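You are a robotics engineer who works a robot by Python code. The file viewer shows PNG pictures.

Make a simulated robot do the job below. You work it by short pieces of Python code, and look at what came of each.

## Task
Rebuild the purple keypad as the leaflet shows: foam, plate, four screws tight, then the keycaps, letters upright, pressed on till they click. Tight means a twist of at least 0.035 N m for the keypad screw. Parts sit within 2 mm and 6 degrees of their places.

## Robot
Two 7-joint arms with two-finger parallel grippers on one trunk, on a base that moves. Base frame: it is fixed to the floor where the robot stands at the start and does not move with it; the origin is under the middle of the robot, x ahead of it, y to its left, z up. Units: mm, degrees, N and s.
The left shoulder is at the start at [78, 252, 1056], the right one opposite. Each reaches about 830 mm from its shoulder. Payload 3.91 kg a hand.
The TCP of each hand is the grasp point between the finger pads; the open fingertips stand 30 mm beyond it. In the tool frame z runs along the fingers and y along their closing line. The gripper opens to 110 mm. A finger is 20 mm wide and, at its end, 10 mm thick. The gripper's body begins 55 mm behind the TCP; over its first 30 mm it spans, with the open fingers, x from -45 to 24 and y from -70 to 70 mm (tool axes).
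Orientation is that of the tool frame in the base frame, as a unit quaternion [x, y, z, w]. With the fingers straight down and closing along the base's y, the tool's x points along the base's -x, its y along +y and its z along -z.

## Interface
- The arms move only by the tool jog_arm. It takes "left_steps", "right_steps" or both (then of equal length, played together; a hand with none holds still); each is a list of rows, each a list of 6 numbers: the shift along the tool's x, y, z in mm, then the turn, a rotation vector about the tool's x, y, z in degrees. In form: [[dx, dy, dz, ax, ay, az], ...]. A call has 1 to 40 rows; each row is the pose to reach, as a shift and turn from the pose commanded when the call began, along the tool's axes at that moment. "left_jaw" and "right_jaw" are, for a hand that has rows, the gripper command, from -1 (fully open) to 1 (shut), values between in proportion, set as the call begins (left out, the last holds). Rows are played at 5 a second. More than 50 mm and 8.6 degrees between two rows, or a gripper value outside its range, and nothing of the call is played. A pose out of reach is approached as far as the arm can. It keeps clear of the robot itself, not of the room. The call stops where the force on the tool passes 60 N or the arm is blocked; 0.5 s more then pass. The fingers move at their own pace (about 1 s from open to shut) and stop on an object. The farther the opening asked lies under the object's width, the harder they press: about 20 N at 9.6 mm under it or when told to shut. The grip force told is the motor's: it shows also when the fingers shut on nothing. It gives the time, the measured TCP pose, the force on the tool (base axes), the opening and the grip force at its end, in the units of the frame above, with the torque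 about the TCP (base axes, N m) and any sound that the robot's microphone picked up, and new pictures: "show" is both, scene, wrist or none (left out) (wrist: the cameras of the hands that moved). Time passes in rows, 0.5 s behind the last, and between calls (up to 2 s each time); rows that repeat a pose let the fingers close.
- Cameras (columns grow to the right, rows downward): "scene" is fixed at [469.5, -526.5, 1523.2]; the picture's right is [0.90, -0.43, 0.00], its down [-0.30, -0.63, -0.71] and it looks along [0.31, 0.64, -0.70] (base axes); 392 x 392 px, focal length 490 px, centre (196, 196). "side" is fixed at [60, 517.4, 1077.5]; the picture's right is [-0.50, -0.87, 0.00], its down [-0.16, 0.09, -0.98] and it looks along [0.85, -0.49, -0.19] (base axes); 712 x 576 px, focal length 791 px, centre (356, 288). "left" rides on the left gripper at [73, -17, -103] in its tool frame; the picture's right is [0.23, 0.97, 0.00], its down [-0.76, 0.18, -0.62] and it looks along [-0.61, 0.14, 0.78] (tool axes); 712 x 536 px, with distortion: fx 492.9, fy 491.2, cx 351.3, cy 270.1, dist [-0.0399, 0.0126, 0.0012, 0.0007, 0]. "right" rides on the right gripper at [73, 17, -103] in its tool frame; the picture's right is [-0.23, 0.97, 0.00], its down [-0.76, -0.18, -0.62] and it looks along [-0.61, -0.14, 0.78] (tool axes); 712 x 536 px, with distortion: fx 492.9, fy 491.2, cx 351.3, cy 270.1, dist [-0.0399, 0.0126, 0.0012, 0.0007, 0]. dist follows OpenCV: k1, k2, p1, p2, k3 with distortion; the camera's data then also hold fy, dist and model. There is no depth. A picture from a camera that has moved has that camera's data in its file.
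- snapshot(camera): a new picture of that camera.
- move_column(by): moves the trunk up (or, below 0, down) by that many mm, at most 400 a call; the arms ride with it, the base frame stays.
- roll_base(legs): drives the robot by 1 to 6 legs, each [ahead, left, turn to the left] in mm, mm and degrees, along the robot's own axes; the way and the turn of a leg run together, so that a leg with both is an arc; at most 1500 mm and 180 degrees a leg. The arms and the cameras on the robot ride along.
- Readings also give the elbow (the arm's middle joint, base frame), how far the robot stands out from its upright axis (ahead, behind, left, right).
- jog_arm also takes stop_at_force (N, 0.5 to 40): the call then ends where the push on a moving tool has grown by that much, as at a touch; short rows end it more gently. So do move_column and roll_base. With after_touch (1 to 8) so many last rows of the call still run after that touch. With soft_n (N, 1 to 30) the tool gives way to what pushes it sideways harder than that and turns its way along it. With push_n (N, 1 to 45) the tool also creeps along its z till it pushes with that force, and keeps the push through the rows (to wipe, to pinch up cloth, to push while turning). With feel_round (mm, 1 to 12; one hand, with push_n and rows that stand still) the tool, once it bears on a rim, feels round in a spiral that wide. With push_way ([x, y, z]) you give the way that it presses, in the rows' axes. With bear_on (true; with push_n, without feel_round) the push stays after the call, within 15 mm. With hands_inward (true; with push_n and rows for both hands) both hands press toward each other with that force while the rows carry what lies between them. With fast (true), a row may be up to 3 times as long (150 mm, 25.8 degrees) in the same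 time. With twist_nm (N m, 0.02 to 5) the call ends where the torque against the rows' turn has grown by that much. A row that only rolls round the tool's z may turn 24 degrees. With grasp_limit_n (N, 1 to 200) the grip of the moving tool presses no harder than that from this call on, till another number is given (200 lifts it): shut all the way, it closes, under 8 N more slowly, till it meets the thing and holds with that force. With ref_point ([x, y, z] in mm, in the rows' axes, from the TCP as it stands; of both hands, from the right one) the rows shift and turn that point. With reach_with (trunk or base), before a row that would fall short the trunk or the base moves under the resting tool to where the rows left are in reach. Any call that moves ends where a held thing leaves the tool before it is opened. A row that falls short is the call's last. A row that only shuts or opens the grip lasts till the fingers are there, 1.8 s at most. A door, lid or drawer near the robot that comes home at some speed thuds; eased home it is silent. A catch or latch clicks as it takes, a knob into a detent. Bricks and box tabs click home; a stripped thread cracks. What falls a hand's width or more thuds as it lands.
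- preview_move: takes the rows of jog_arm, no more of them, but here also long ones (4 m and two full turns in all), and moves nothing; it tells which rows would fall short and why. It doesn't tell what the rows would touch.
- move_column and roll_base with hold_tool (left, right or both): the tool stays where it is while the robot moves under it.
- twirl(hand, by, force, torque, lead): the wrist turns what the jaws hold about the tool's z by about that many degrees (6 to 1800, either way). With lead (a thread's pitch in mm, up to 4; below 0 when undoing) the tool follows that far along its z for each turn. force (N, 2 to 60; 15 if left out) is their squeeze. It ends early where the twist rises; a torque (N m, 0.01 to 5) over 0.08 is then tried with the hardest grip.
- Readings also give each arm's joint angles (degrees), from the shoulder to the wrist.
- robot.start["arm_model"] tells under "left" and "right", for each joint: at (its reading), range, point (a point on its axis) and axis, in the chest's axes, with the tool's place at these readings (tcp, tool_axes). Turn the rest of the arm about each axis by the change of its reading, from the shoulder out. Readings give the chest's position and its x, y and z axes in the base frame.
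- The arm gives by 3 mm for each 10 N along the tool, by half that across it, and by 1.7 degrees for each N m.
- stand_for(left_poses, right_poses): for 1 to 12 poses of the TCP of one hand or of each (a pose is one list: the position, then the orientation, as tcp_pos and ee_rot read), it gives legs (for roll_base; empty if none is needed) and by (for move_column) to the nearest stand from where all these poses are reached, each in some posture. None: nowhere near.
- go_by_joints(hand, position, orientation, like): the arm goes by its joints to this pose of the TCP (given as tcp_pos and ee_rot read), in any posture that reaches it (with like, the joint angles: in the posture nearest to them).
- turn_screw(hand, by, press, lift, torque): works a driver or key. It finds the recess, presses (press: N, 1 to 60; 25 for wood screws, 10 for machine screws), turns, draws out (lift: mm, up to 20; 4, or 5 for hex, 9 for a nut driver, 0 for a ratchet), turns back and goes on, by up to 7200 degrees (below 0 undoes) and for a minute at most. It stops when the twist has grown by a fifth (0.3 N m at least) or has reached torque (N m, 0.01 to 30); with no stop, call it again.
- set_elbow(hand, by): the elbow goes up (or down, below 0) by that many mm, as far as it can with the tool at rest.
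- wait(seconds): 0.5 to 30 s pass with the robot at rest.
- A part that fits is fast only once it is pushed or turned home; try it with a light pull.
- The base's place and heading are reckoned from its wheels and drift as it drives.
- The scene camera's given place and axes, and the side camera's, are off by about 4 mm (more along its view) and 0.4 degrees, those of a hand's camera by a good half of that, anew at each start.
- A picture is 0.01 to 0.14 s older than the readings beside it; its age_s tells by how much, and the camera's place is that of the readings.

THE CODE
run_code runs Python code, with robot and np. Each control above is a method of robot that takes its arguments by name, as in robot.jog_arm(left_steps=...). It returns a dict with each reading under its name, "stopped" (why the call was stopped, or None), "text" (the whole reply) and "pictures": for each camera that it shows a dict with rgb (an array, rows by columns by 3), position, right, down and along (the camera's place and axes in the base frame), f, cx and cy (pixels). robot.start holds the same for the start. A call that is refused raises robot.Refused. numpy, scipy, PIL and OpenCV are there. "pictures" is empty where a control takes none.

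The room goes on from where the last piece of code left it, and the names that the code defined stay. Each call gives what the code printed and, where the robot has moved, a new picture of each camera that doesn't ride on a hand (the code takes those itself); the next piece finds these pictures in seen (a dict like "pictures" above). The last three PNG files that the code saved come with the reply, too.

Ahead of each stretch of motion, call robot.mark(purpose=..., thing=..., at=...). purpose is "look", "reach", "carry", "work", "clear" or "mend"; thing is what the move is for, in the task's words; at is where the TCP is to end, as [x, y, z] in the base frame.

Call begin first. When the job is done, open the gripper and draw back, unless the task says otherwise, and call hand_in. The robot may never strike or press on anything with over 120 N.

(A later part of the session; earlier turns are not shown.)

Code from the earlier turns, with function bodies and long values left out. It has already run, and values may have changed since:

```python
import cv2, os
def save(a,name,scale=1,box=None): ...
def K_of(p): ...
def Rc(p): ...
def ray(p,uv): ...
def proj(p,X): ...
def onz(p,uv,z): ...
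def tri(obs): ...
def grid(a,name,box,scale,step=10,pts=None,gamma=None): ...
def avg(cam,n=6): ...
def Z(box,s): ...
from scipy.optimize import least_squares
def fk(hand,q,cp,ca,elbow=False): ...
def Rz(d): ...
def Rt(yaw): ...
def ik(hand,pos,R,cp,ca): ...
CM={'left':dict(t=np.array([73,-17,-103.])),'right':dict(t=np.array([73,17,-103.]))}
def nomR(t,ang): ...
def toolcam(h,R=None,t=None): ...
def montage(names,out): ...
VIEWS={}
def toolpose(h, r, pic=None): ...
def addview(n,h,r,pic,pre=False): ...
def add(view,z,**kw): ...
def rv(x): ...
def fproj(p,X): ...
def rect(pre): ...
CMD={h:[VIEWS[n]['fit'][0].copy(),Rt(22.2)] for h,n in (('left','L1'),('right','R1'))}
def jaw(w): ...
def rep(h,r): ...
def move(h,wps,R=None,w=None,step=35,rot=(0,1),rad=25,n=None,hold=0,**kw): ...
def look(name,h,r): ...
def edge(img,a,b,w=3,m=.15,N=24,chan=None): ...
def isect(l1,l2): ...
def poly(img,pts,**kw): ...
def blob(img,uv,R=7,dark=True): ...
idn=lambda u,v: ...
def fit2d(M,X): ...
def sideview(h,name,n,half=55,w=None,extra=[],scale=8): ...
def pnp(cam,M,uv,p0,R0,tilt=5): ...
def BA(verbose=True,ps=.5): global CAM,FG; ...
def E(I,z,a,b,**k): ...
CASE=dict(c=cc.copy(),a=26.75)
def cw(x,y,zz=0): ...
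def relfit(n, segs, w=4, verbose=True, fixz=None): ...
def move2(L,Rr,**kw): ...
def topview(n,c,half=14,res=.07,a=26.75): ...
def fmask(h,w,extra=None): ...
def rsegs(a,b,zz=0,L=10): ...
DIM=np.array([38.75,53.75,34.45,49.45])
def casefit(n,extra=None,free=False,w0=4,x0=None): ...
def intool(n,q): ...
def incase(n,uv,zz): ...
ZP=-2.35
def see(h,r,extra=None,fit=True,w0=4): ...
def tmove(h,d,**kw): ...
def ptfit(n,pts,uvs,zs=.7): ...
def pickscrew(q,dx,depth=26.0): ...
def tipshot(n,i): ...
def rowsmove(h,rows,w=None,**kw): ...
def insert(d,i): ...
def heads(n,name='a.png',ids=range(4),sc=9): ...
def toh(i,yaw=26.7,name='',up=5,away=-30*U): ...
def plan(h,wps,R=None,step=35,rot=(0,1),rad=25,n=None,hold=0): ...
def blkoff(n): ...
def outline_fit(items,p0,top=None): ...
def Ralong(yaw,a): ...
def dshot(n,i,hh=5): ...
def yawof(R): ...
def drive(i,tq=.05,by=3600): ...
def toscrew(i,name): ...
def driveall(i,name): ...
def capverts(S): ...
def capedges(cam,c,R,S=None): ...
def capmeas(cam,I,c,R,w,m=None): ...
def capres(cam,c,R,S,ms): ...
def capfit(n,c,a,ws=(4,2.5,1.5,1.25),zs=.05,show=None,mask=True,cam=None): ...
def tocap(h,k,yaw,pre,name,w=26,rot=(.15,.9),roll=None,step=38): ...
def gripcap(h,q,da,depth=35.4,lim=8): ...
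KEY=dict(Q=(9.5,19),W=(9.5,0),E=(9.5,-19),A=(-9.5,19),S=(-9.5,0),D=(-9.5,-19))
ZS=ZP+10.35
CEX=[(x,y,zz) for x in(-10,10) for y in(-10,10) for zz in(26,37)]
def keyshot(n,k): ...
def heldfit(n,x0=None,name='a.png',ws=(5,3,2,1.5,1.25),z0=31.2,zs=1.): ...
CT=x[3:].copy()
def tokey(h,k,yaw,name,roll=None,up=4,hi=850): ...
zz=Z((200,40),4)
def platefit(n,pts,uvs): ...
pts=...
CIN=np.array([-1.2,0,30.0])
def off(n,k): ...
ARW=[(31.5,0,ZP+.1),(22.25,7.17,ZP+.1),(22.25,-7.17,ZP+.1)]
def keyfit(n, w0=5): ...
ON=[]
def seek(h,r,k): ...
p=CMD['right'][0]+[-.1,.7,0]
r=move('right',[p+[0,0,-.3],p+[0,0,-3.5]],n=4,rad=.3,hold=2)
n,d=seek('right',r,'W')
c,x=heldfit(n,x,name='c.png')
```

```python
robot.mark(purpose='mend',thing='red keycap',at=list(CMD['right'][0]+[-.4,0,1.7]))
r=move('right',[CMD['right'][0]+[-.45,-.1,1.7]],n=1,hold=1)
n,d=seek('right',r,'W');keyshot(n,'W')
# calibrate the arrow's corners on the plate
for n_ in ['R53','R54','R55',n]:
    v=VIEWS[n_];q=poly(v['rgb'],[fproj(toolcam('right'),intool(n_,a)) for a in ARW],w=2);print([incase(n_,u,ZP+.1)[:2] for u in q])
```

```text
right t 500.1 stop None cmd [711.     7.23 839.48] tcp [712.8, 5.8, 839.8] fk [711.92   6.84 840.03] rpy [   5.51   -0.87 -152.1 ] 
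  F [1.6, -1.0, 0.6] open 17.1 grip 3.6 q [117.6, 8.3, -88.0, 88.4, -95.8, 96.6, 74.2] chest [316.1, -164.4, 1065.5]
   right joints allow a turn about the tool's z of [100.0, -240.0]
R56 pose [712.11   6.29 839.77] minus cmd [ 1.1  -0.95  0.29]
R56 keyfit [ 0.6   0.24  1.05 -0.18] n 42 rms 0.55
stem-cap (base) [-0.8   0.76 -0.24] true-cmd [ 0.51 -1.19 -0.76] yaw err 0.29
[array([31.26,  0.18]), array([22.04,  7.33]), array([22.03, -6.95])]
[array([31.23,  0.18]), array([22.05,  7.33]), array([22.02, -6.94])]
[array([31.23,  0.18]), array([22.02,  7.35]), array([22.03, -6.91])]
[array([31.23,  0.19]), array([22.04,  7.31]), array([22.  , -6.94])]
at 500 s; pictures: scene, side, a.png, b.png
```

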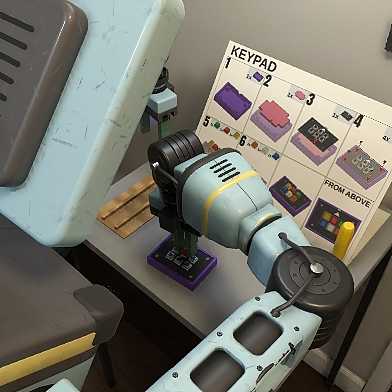

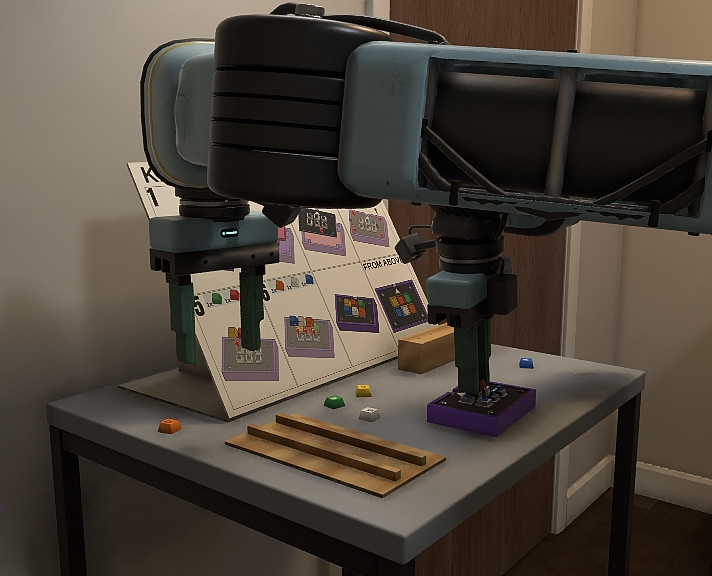

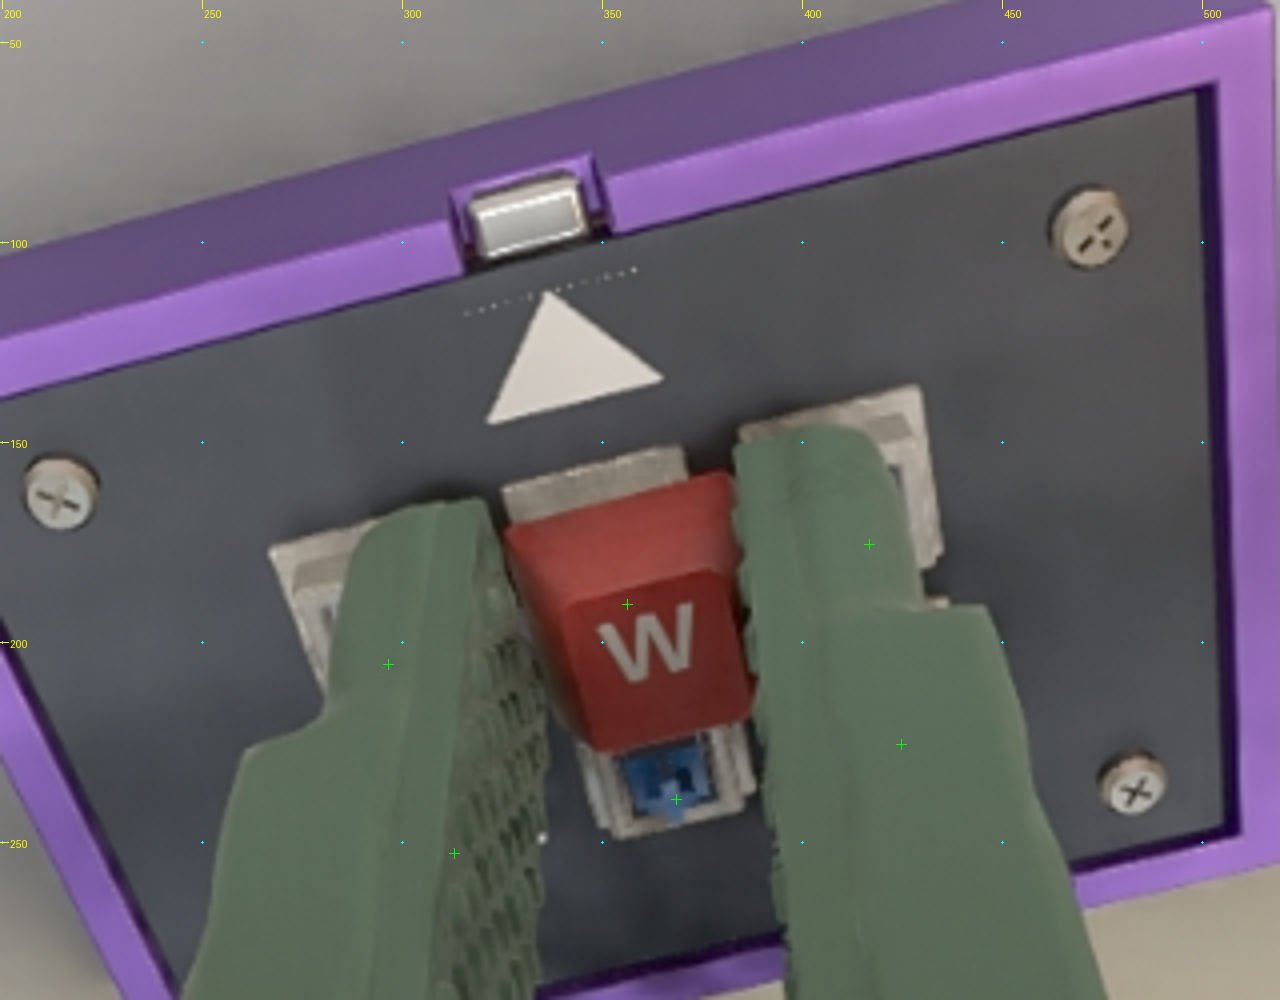

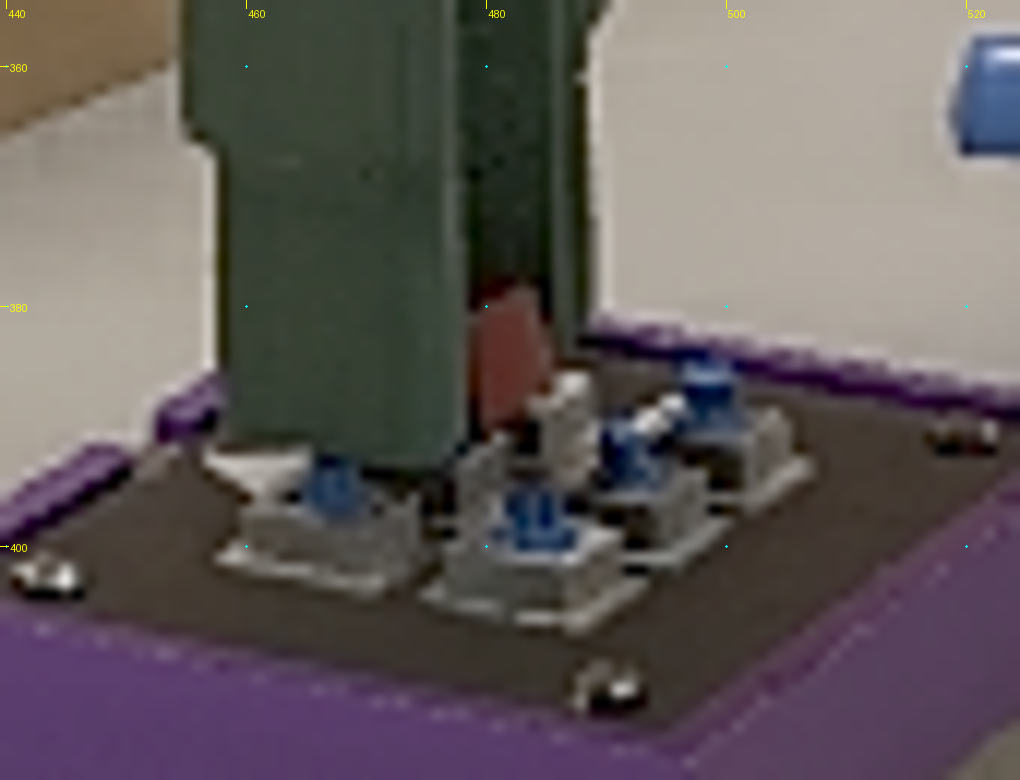

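```python
ARW=[(31.23,.18,ZP+.1),(22.03,7.33,ZP+.1),(22.03,-6.94,ZP+.1)]
CIN=np.array([-1.2,.05,29.8]);CT=np.array([7,1.2,0])
p,R=CMD['right'];R2=R@rv([2.5,0,0]);g=p+R@CIN-R2@CIN+[0,0,1.2]
r=move('right',[g],R2,n=1,hold=2)
n,d=seek('right',r,'W');keyshot(n,'W')
```

```text
right t 500.7 stop None cmd [711.61   6.09 840.77] tcp [711.2, 6.9, 841.3] fk [711.18   6.84 841.  ] rpy [   2.9    -0.75 -152.07] 
  F [0.0, 0.4, -1.2] open 17.1 grip 4.1 q [117.0, 9.7, -87.0, 89.7, -95.7, 95.0, 74.0] chest [315.8, -164.1, 1065.5]
   left_mean force [-0.35, 0.09, 0.06]
   right_mean force [-0.07, 0.3, -0.3]
   right joints allow a turn about the tool's z of [100.0, -240.0]
R57 pose [710.89   7.07 840.48] minus cmd [-0.72  0.98 -0.29]
R57 keyfit [-0.12  1.96 -0.24 -0.19] n 36 rms 0.4
stem-cap (base) [ 0.25  0.51 -2.34] true-cmd [-0.6  -0.98 -0.06] yaw err 0.01
at 501 s; pictures: scene, side, a.png, b.png
```

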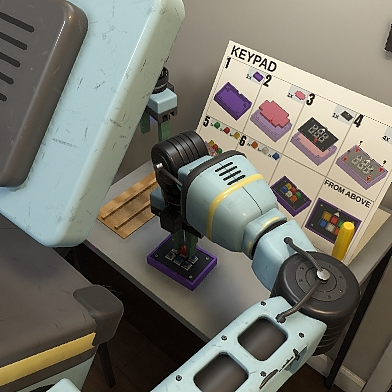

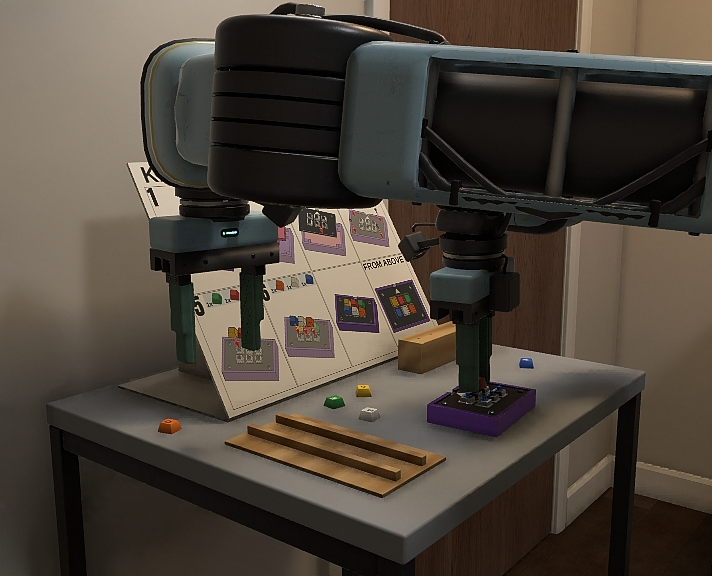

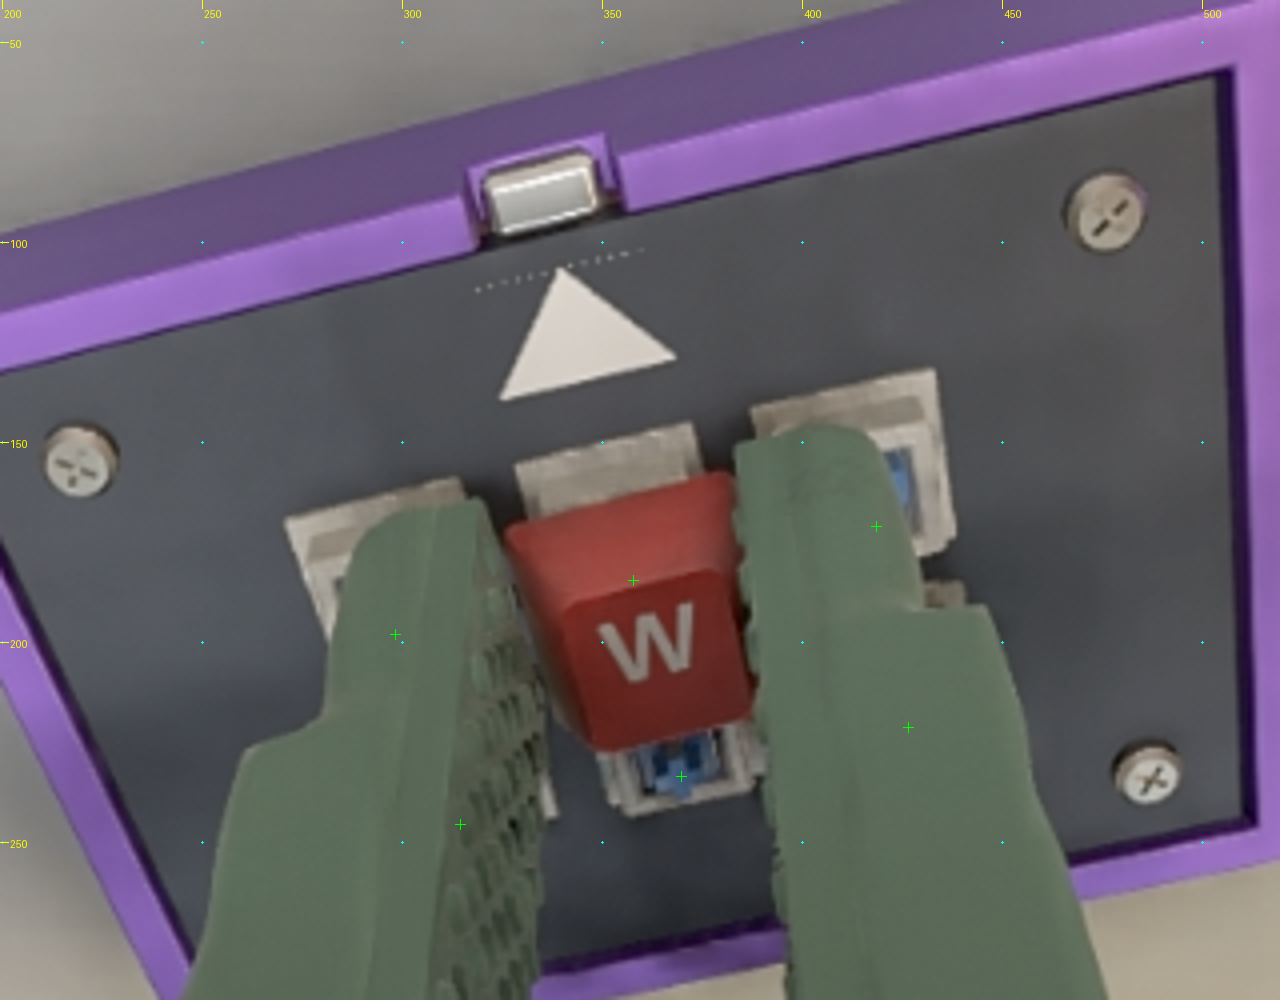

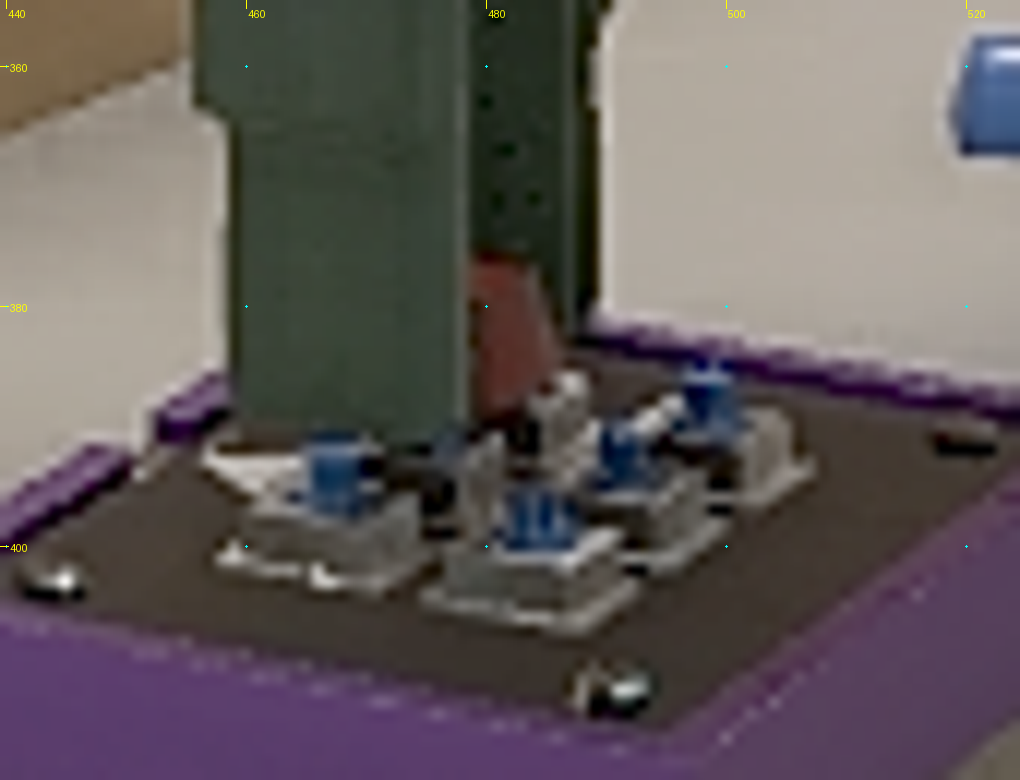

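```python
CASE['c'][:2]+=[0,1.2];CASE['a']=27.95
r=move('right',[CMD['right'][0]+[.05,.4,-1.8]],n=1,hold=1)
n,d=seek('right',r,'W')
if np.linalg.norm(d[:2])<.5:
    robot.mark(purpose='clear',thing='red keycap',at=list(CMD['right'][0]))
    r=rowsmove('right',[[0,0,0]],w=22)
    n,d=seek('right',r,'W')
keyshot(n,'W')
```

```text
right t 501.3 stop None cmd [711.66   6.49 838.97] tcp [712.2, 4.4, 838.8] fk [711.75   6.2  838.4 ] rpy [   3.08   -0.8  -152.01] 
  F [0.1, -0.8, 0.4] open 17.1 grip 4.3 q [116.8, 9.7, -87.2, 89.6, -95.9, 94.9, 73.9] chest [315.9, -164.3, 1065.5]
   right joints allow a turn about the tool's z of [100.0, -240.0]
R58 pose [712.05   5.46 838.36] minus cmd [ 0.39 -1.03 -0.62]
R58 keyfit [ 0.19 -0.45 -0.15  0.08] n 36 rms 0.43
stem-cap (base) [-0.61  1.02 -0.13] true-cmd [ 0.19 -0.58 -0.46] yaw err -0.05
at 501 s; pictures: scene, side, a.png, b.png
```

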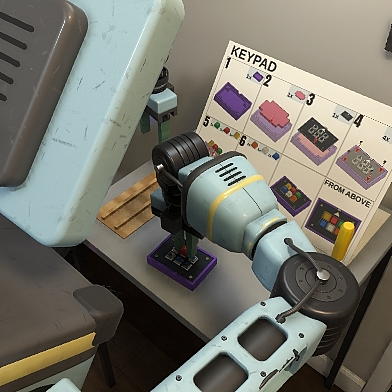

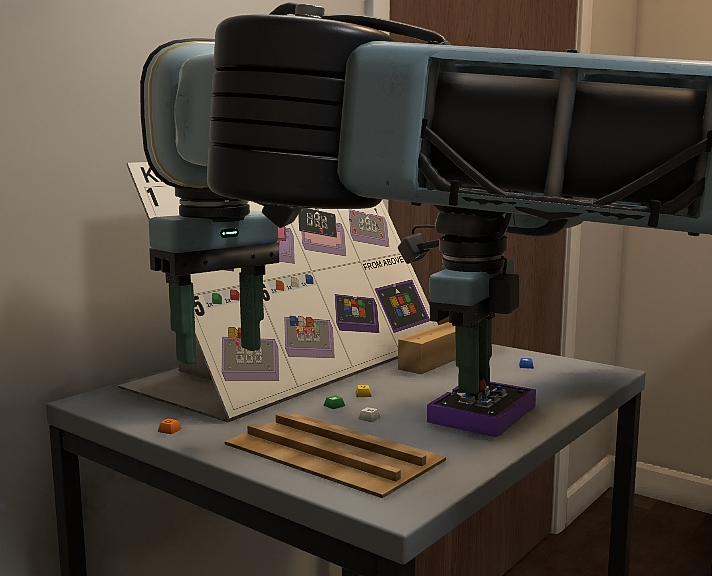

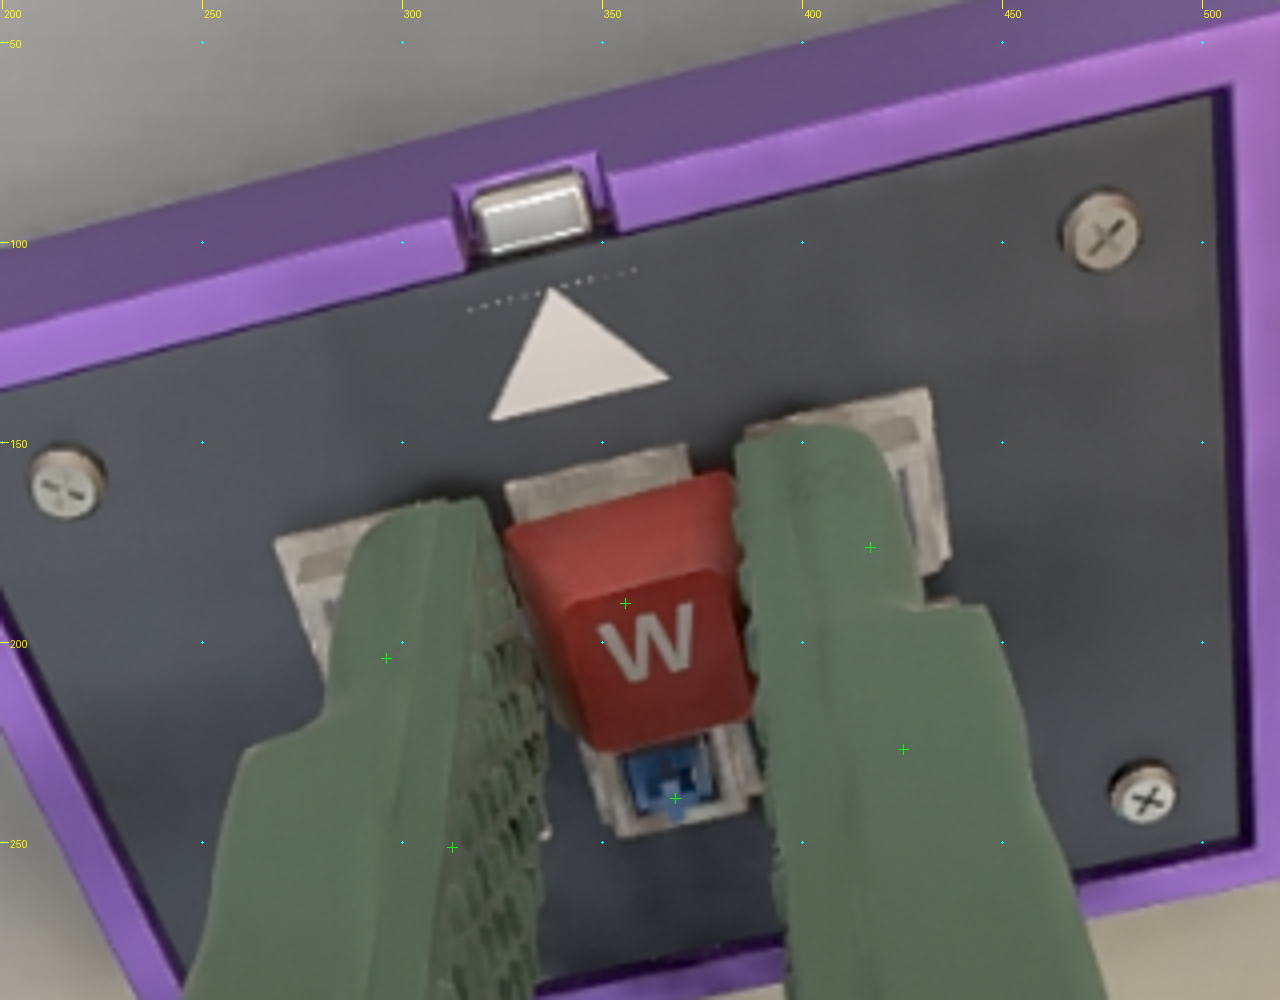

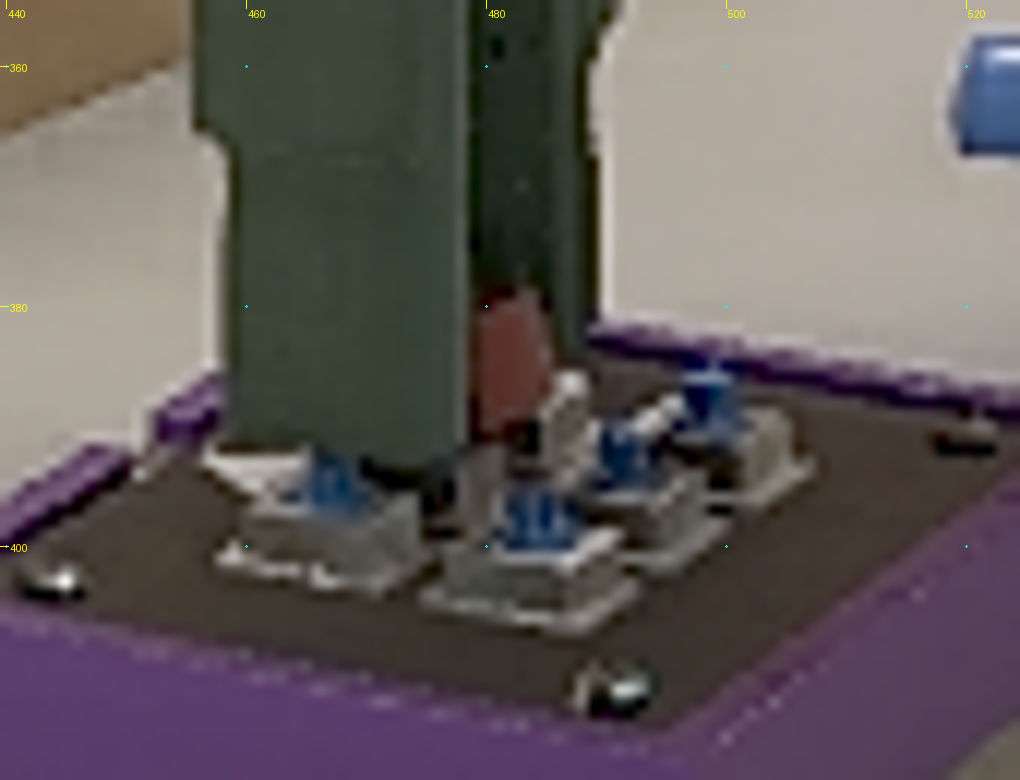

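```python
r=move('right',[CMD['right'][0]+[d[0],d[1],0]],n=1,hold=1)
n,d=seek('right',r,'W')
if np.linalg.norm(d[:2])<.5:
    robot.mark(purpose='clear',thing='red keycap',at=list(CMD['right'][0]))
    r=rowsmove('right',[[0,0,0]],w=22)
    n,d=seek('right',r,'W')
keyshot(n,'W')
```

```text
right t 501.8 stop None cmd [711.05   7.51 838.97] tcp [712.1, 4.6, 838.4] fk [711.61   6.35 838.42] rpy [   3.26   -0.92 -152.02] 
  F [0.3, -1.8, 0.4] open 17.2 grip 3.6 q [116.8, 9.5, -87.2, 89.4, -95.9, 95.1, 73.9] chest [316.0, -164.6, 1065.5]
   right joints allow a turn about the tool's z of [100.0, -240.0]
R59 pose [711.69   5.45 838.03] minus cmd [ 0.64 -2.06 -0.94]
R59 keyfit [-0.08 -0.7   0.06  0.1 ] n 36 rms 0.43
stem-cap (base) [-0.53  0.89  0.39] true-cmd [ 0.73 -1.36 -1.  ] yaw err -0.08
at 502 s; pictures: scene, side, a.png, b.png
```

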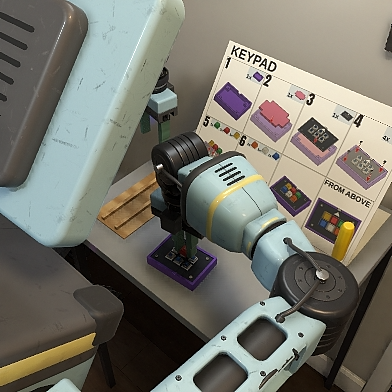

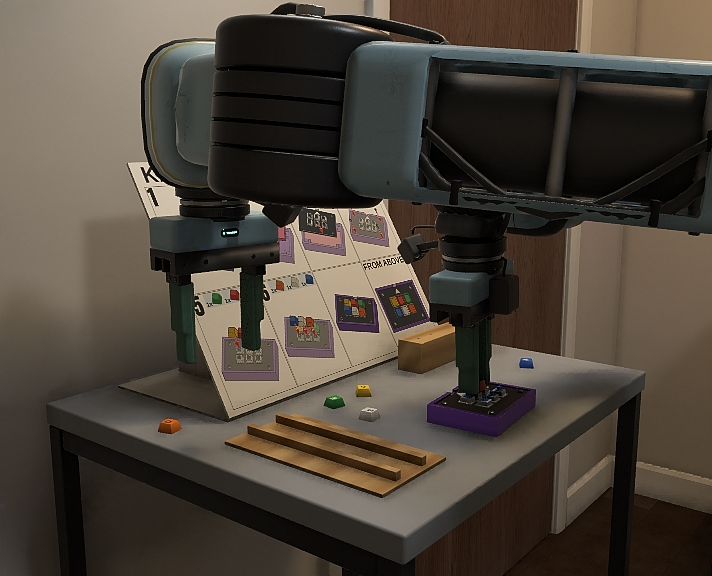

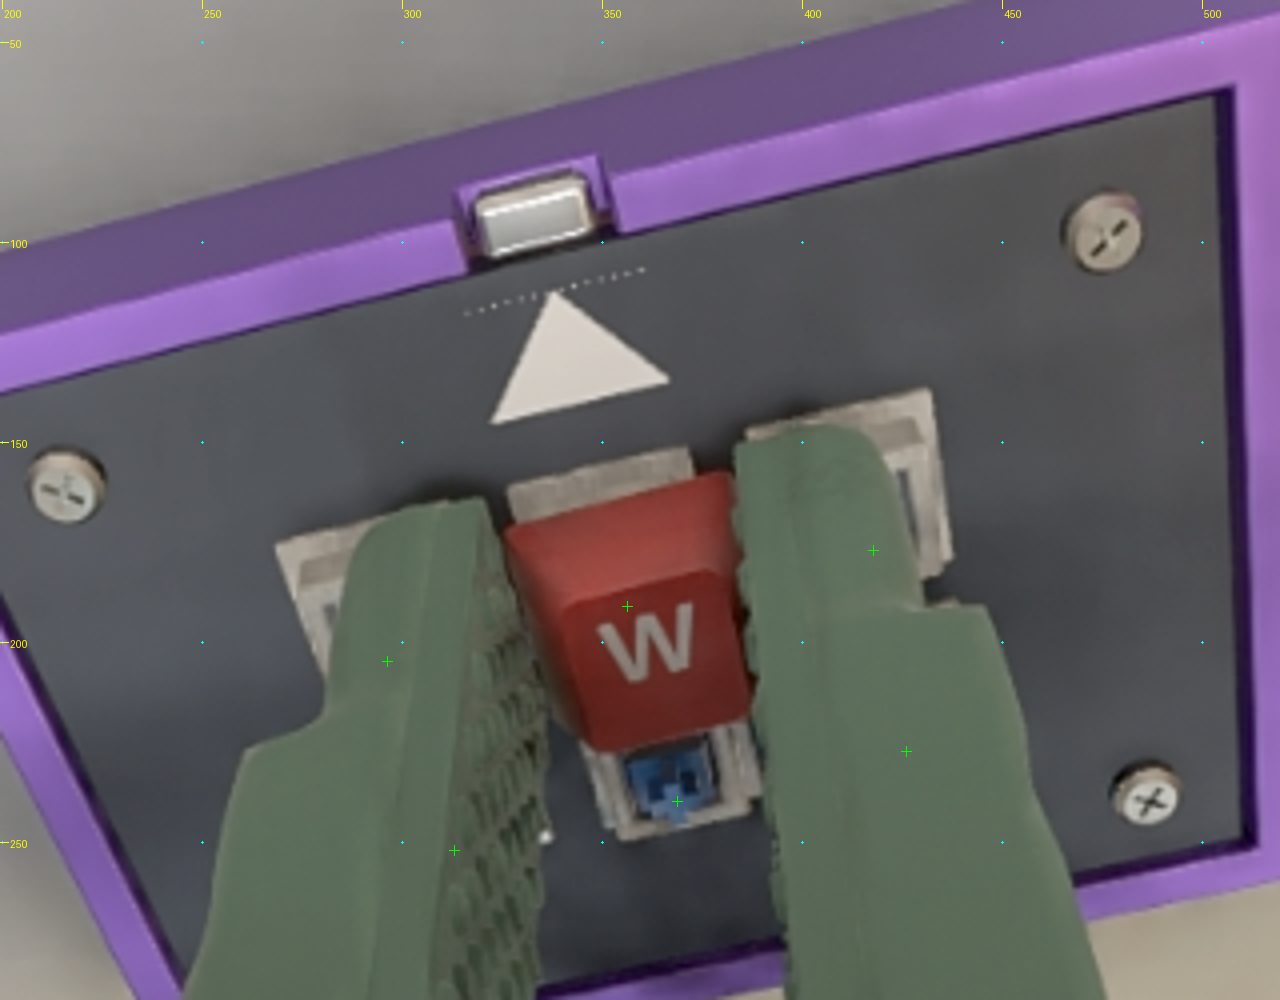

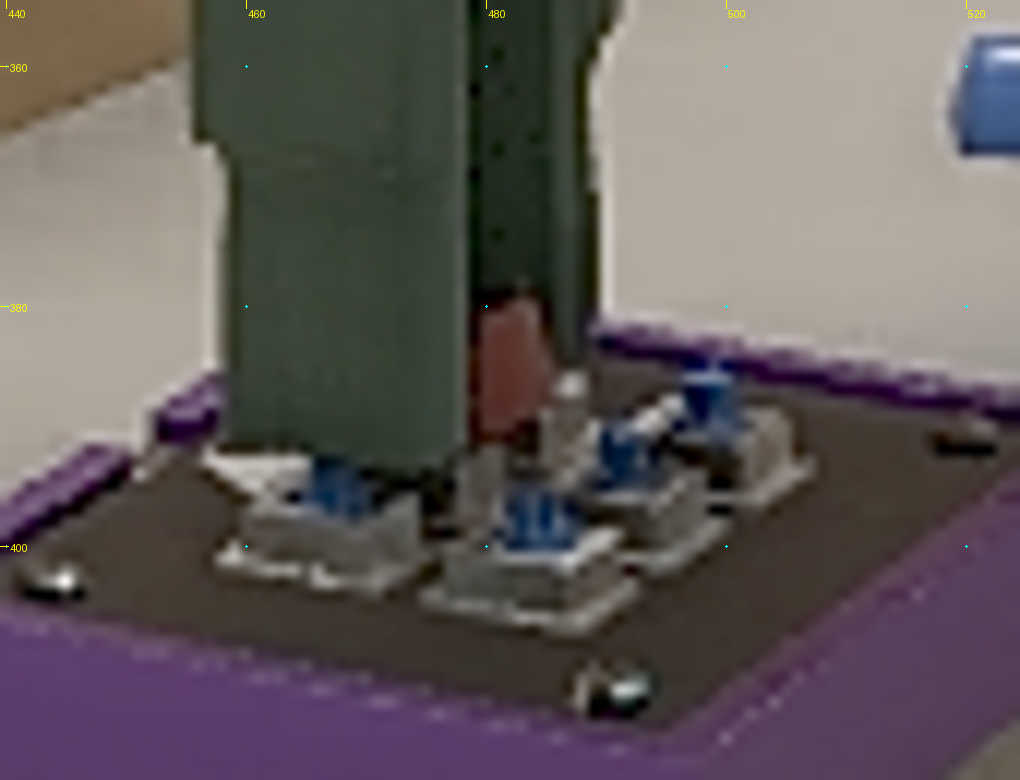

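```python
r=move('right',[CMD['right'][0]+[.4,-.3,2.0]],n=1,hold=2)
n,d=seek('right',r,'W')
if np.linalg.norm(d[:2])<.5:
    robot.mark(purpose='clear',thing='red keycap',at=list(CMD['right'][0]))
    r=rowsmove('right',[[0,0,0]],w=22)
    n,d=seek('right',r,'W')
keyshot(n,'W')
```

```text
right t 502.5 stop None cmd [711.45   7.21 840.97] tcp [712.1, 7.4, 839.9] fk [711.47   7.69 840.95] rpy [   2.99   -0.85 -152.01] 
  F [0.1, -0.4, -0.8] open 17.3 grip 4.9 q [117.0, 9.5, -87.0, 89.4, -95.7, 95.1, 73.9] chest [315.9, -164.1, 1065.5]
   left_mean force [0.15, 0.19, -0.27]
   right_mean force [0.28, -0.39, -0.15]
   right joints allow a turn about the tool's z of [100.0, -240.0]
R60 pose [711.34   7.76 840.5 ] minus cmd [-0.11  0.55 -0.47]
R60 keyfit [0.   0.56 0.27 0.13] n 36 rms 0.42
stem-cap (base) [-0.06 -0.3  -1.86] true-cmd [-0.11 -0.01 -0.74] yaw err -0.11
right t 504.0 stop None cmd [711.45   7.21 840.97] tcp [712.3, 7.1, 841.1] fk [711.73   7.83 840.93] rpy [   2.91   -0.72 -151.97] 
  F [0.2, -0.4, 0.3] open 21.8 grip 0.1 q [117.0, 9.5, -87.0, 89.4, -95.8, 95.0, 73.8] chest [315.9, -164.3, 1065.5]
   left_mean force [-0.05, 0.14, -0.23]
   right_mean force [-0.14, 0.06, 0.36]
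   right joints allow a turn about the tool's z of [100.0, -240.0]
   heard click, click
R61 pose [711.78   7.26 840.08] minus cmd [ 0.33  0.05 -0.9 ]
R61 keyfit [-0.34  0.26 -0.12  0.15] n 35 rms 0.41
stem-cap (base) [-0.88 -0.16 -1.81] true-cmd [ 0.67 -0.21 -0.78] yaw err -0.09
at 504 s; pictures: scene, side, a.png, b.png
```

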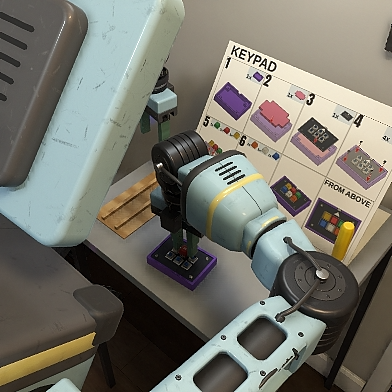

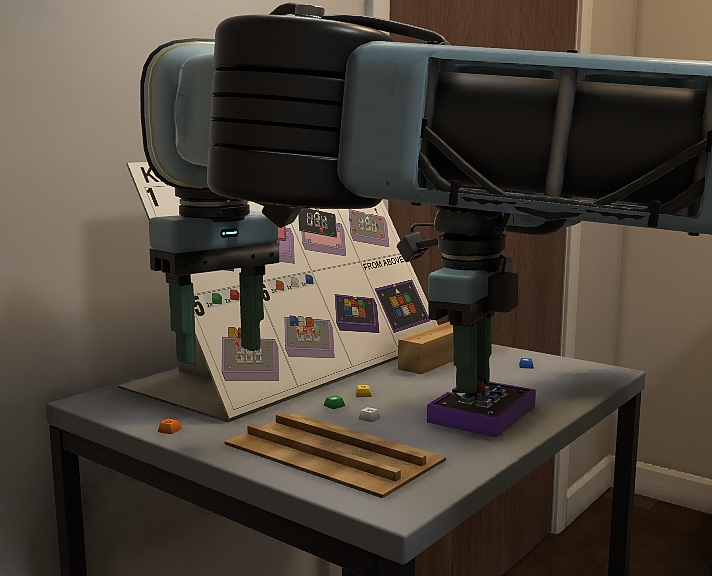

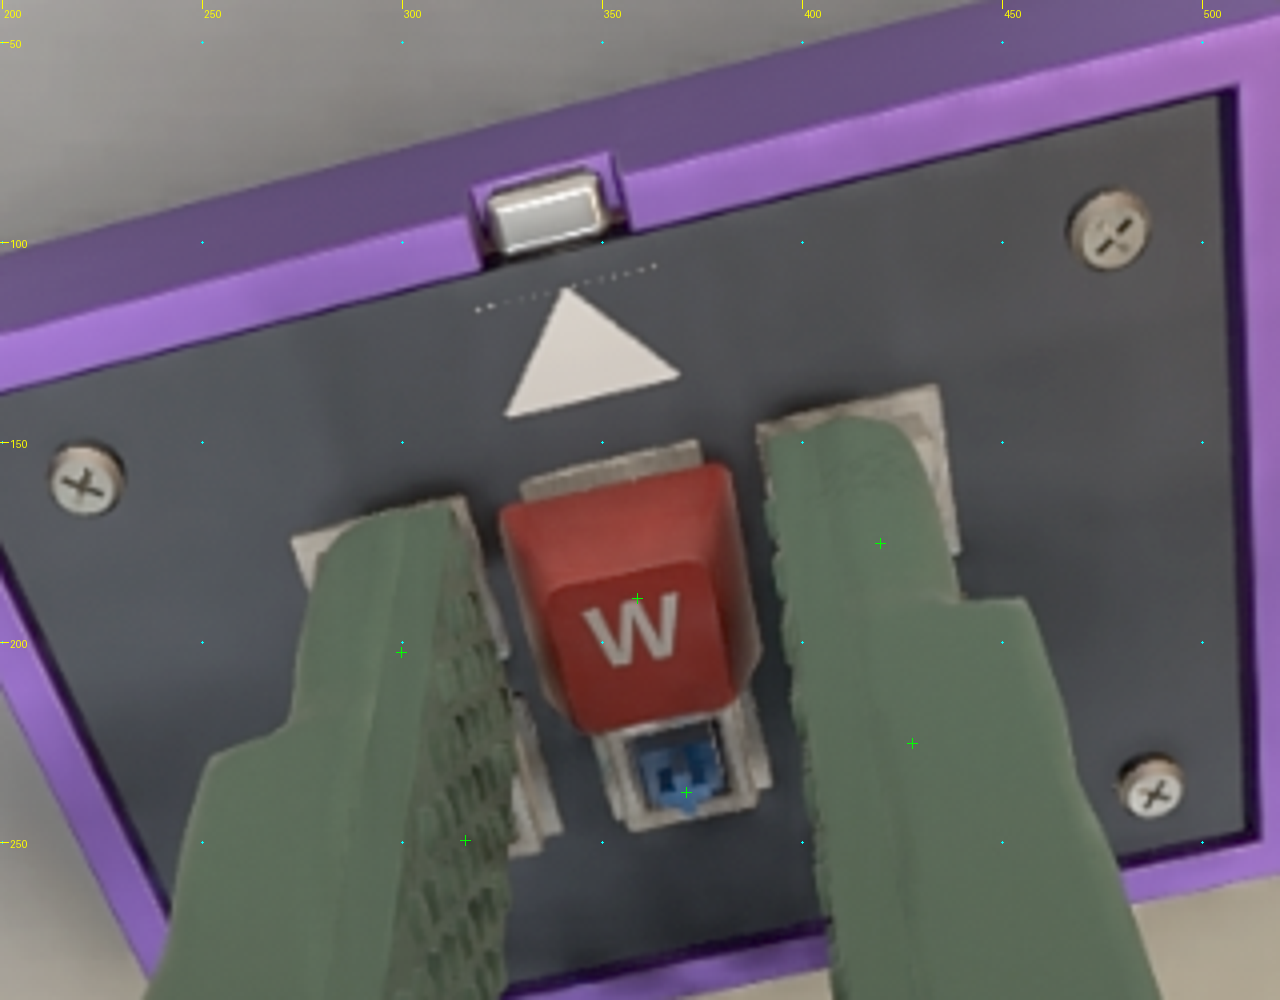

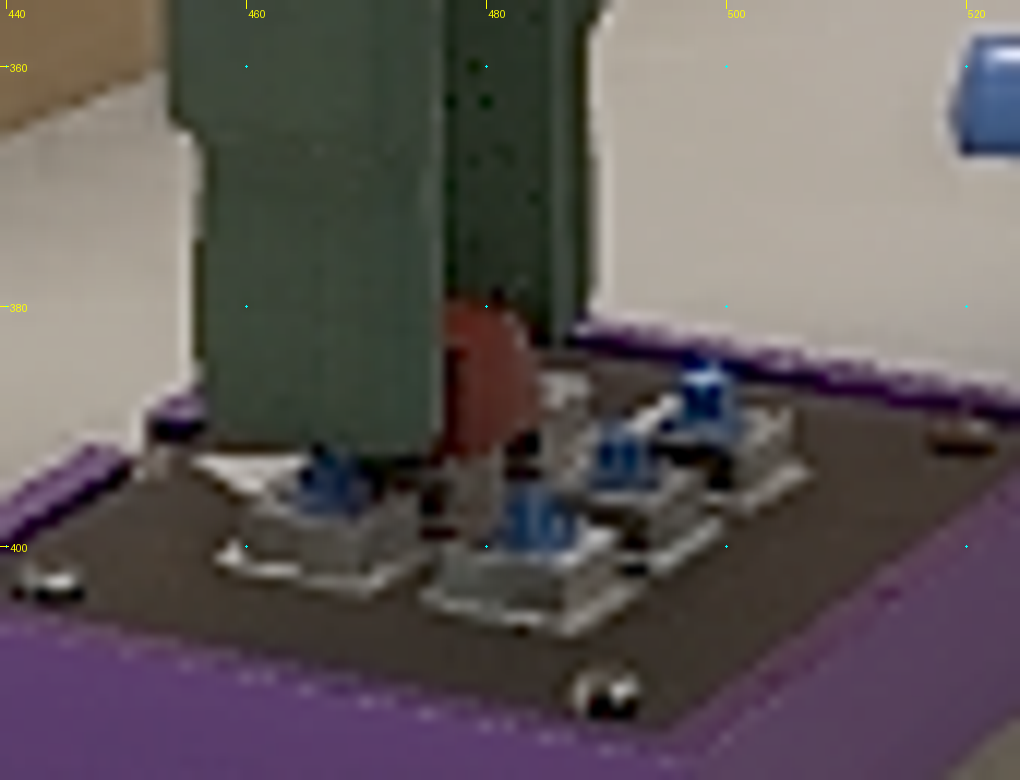

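```python
import inspect
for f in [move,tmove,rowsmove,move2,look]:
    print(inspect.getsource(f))
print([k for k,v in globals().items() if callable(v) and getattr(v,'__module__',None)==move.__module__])
sd=avg('side');grid(sd['rgb'],'b.png',(440,345,535,420),11,step=20,gamma=.6)
rr=avg('right');grid(rr['rgb'],'a.png',(200,40,520,290),4,step=50,gamma=.7)
```

```text
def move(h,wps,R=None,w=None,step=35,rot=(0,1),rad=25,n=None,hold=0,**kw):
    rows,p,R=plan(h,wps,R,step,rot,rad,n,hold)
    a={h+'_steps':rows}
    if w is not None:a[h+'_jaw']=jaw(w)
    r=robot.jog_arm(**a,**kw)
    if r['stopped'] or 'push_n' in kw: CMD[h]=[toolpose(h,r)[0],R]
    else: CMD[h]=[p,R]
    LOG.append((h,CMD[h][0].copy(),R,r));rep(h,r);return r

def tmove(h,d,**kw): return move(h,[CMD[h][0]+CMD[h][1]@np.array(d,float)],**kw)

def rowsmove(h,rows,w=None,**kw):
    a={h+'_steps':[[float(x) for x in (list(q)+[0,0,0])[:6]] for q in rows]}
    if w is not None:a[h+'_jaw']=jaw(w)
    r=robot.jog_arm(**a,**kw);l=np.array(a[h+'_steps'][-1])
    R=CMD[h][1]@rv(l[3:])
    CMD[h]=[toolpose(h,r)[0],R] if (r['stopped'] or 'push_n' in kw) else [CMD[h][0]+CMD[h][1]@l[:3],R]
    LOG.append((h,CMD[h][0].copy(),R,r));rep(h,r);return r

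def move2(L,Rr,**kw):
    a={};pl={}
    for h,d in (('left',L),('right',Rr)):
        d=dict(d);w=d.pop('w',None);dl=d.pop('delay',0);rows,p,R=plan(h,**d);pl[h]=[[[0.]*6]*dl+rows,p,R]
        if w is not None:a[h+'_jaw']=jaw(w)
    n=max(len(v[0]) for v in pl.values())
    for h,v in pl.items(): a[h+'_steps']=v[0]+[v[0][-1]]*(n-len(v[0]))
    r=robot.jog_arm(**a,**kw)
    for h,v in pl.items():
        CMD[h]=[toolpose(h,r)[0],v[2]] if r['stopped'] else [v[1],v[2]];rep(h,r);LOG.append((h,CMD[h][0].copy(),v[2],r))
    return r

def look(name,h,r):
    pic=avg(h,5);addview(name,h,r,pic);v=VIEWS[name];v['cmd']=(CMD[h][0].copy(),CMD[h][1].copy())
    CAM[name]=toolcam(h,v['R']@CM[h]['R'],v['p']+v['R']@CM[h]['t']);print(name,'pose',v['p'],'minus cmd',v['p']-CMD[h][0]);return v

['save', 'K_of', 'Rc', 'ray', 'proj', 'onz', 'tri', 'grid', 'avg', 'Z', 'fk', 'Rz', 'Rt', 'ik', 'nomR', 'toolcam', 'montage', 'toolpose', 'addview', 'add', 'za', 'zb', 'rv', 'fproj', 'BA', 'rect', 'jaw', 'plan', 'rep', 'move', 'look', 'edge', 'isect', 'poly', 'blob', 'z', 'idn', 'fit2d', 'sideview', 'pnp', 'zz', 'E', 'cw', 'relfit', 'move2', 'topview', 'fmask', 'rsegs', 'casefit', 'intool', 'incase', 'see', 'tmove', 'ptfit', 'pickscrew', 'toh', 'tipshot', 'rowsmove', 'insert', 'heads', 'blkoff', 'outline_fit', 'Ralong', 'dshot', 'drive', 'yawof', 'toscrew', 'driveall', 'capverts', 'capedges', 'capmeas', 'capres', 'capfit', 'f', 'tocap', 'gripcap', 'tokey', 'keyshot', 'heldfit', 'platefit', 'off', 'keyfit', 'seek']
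at 504 s; pictures: b.png, a.png
```

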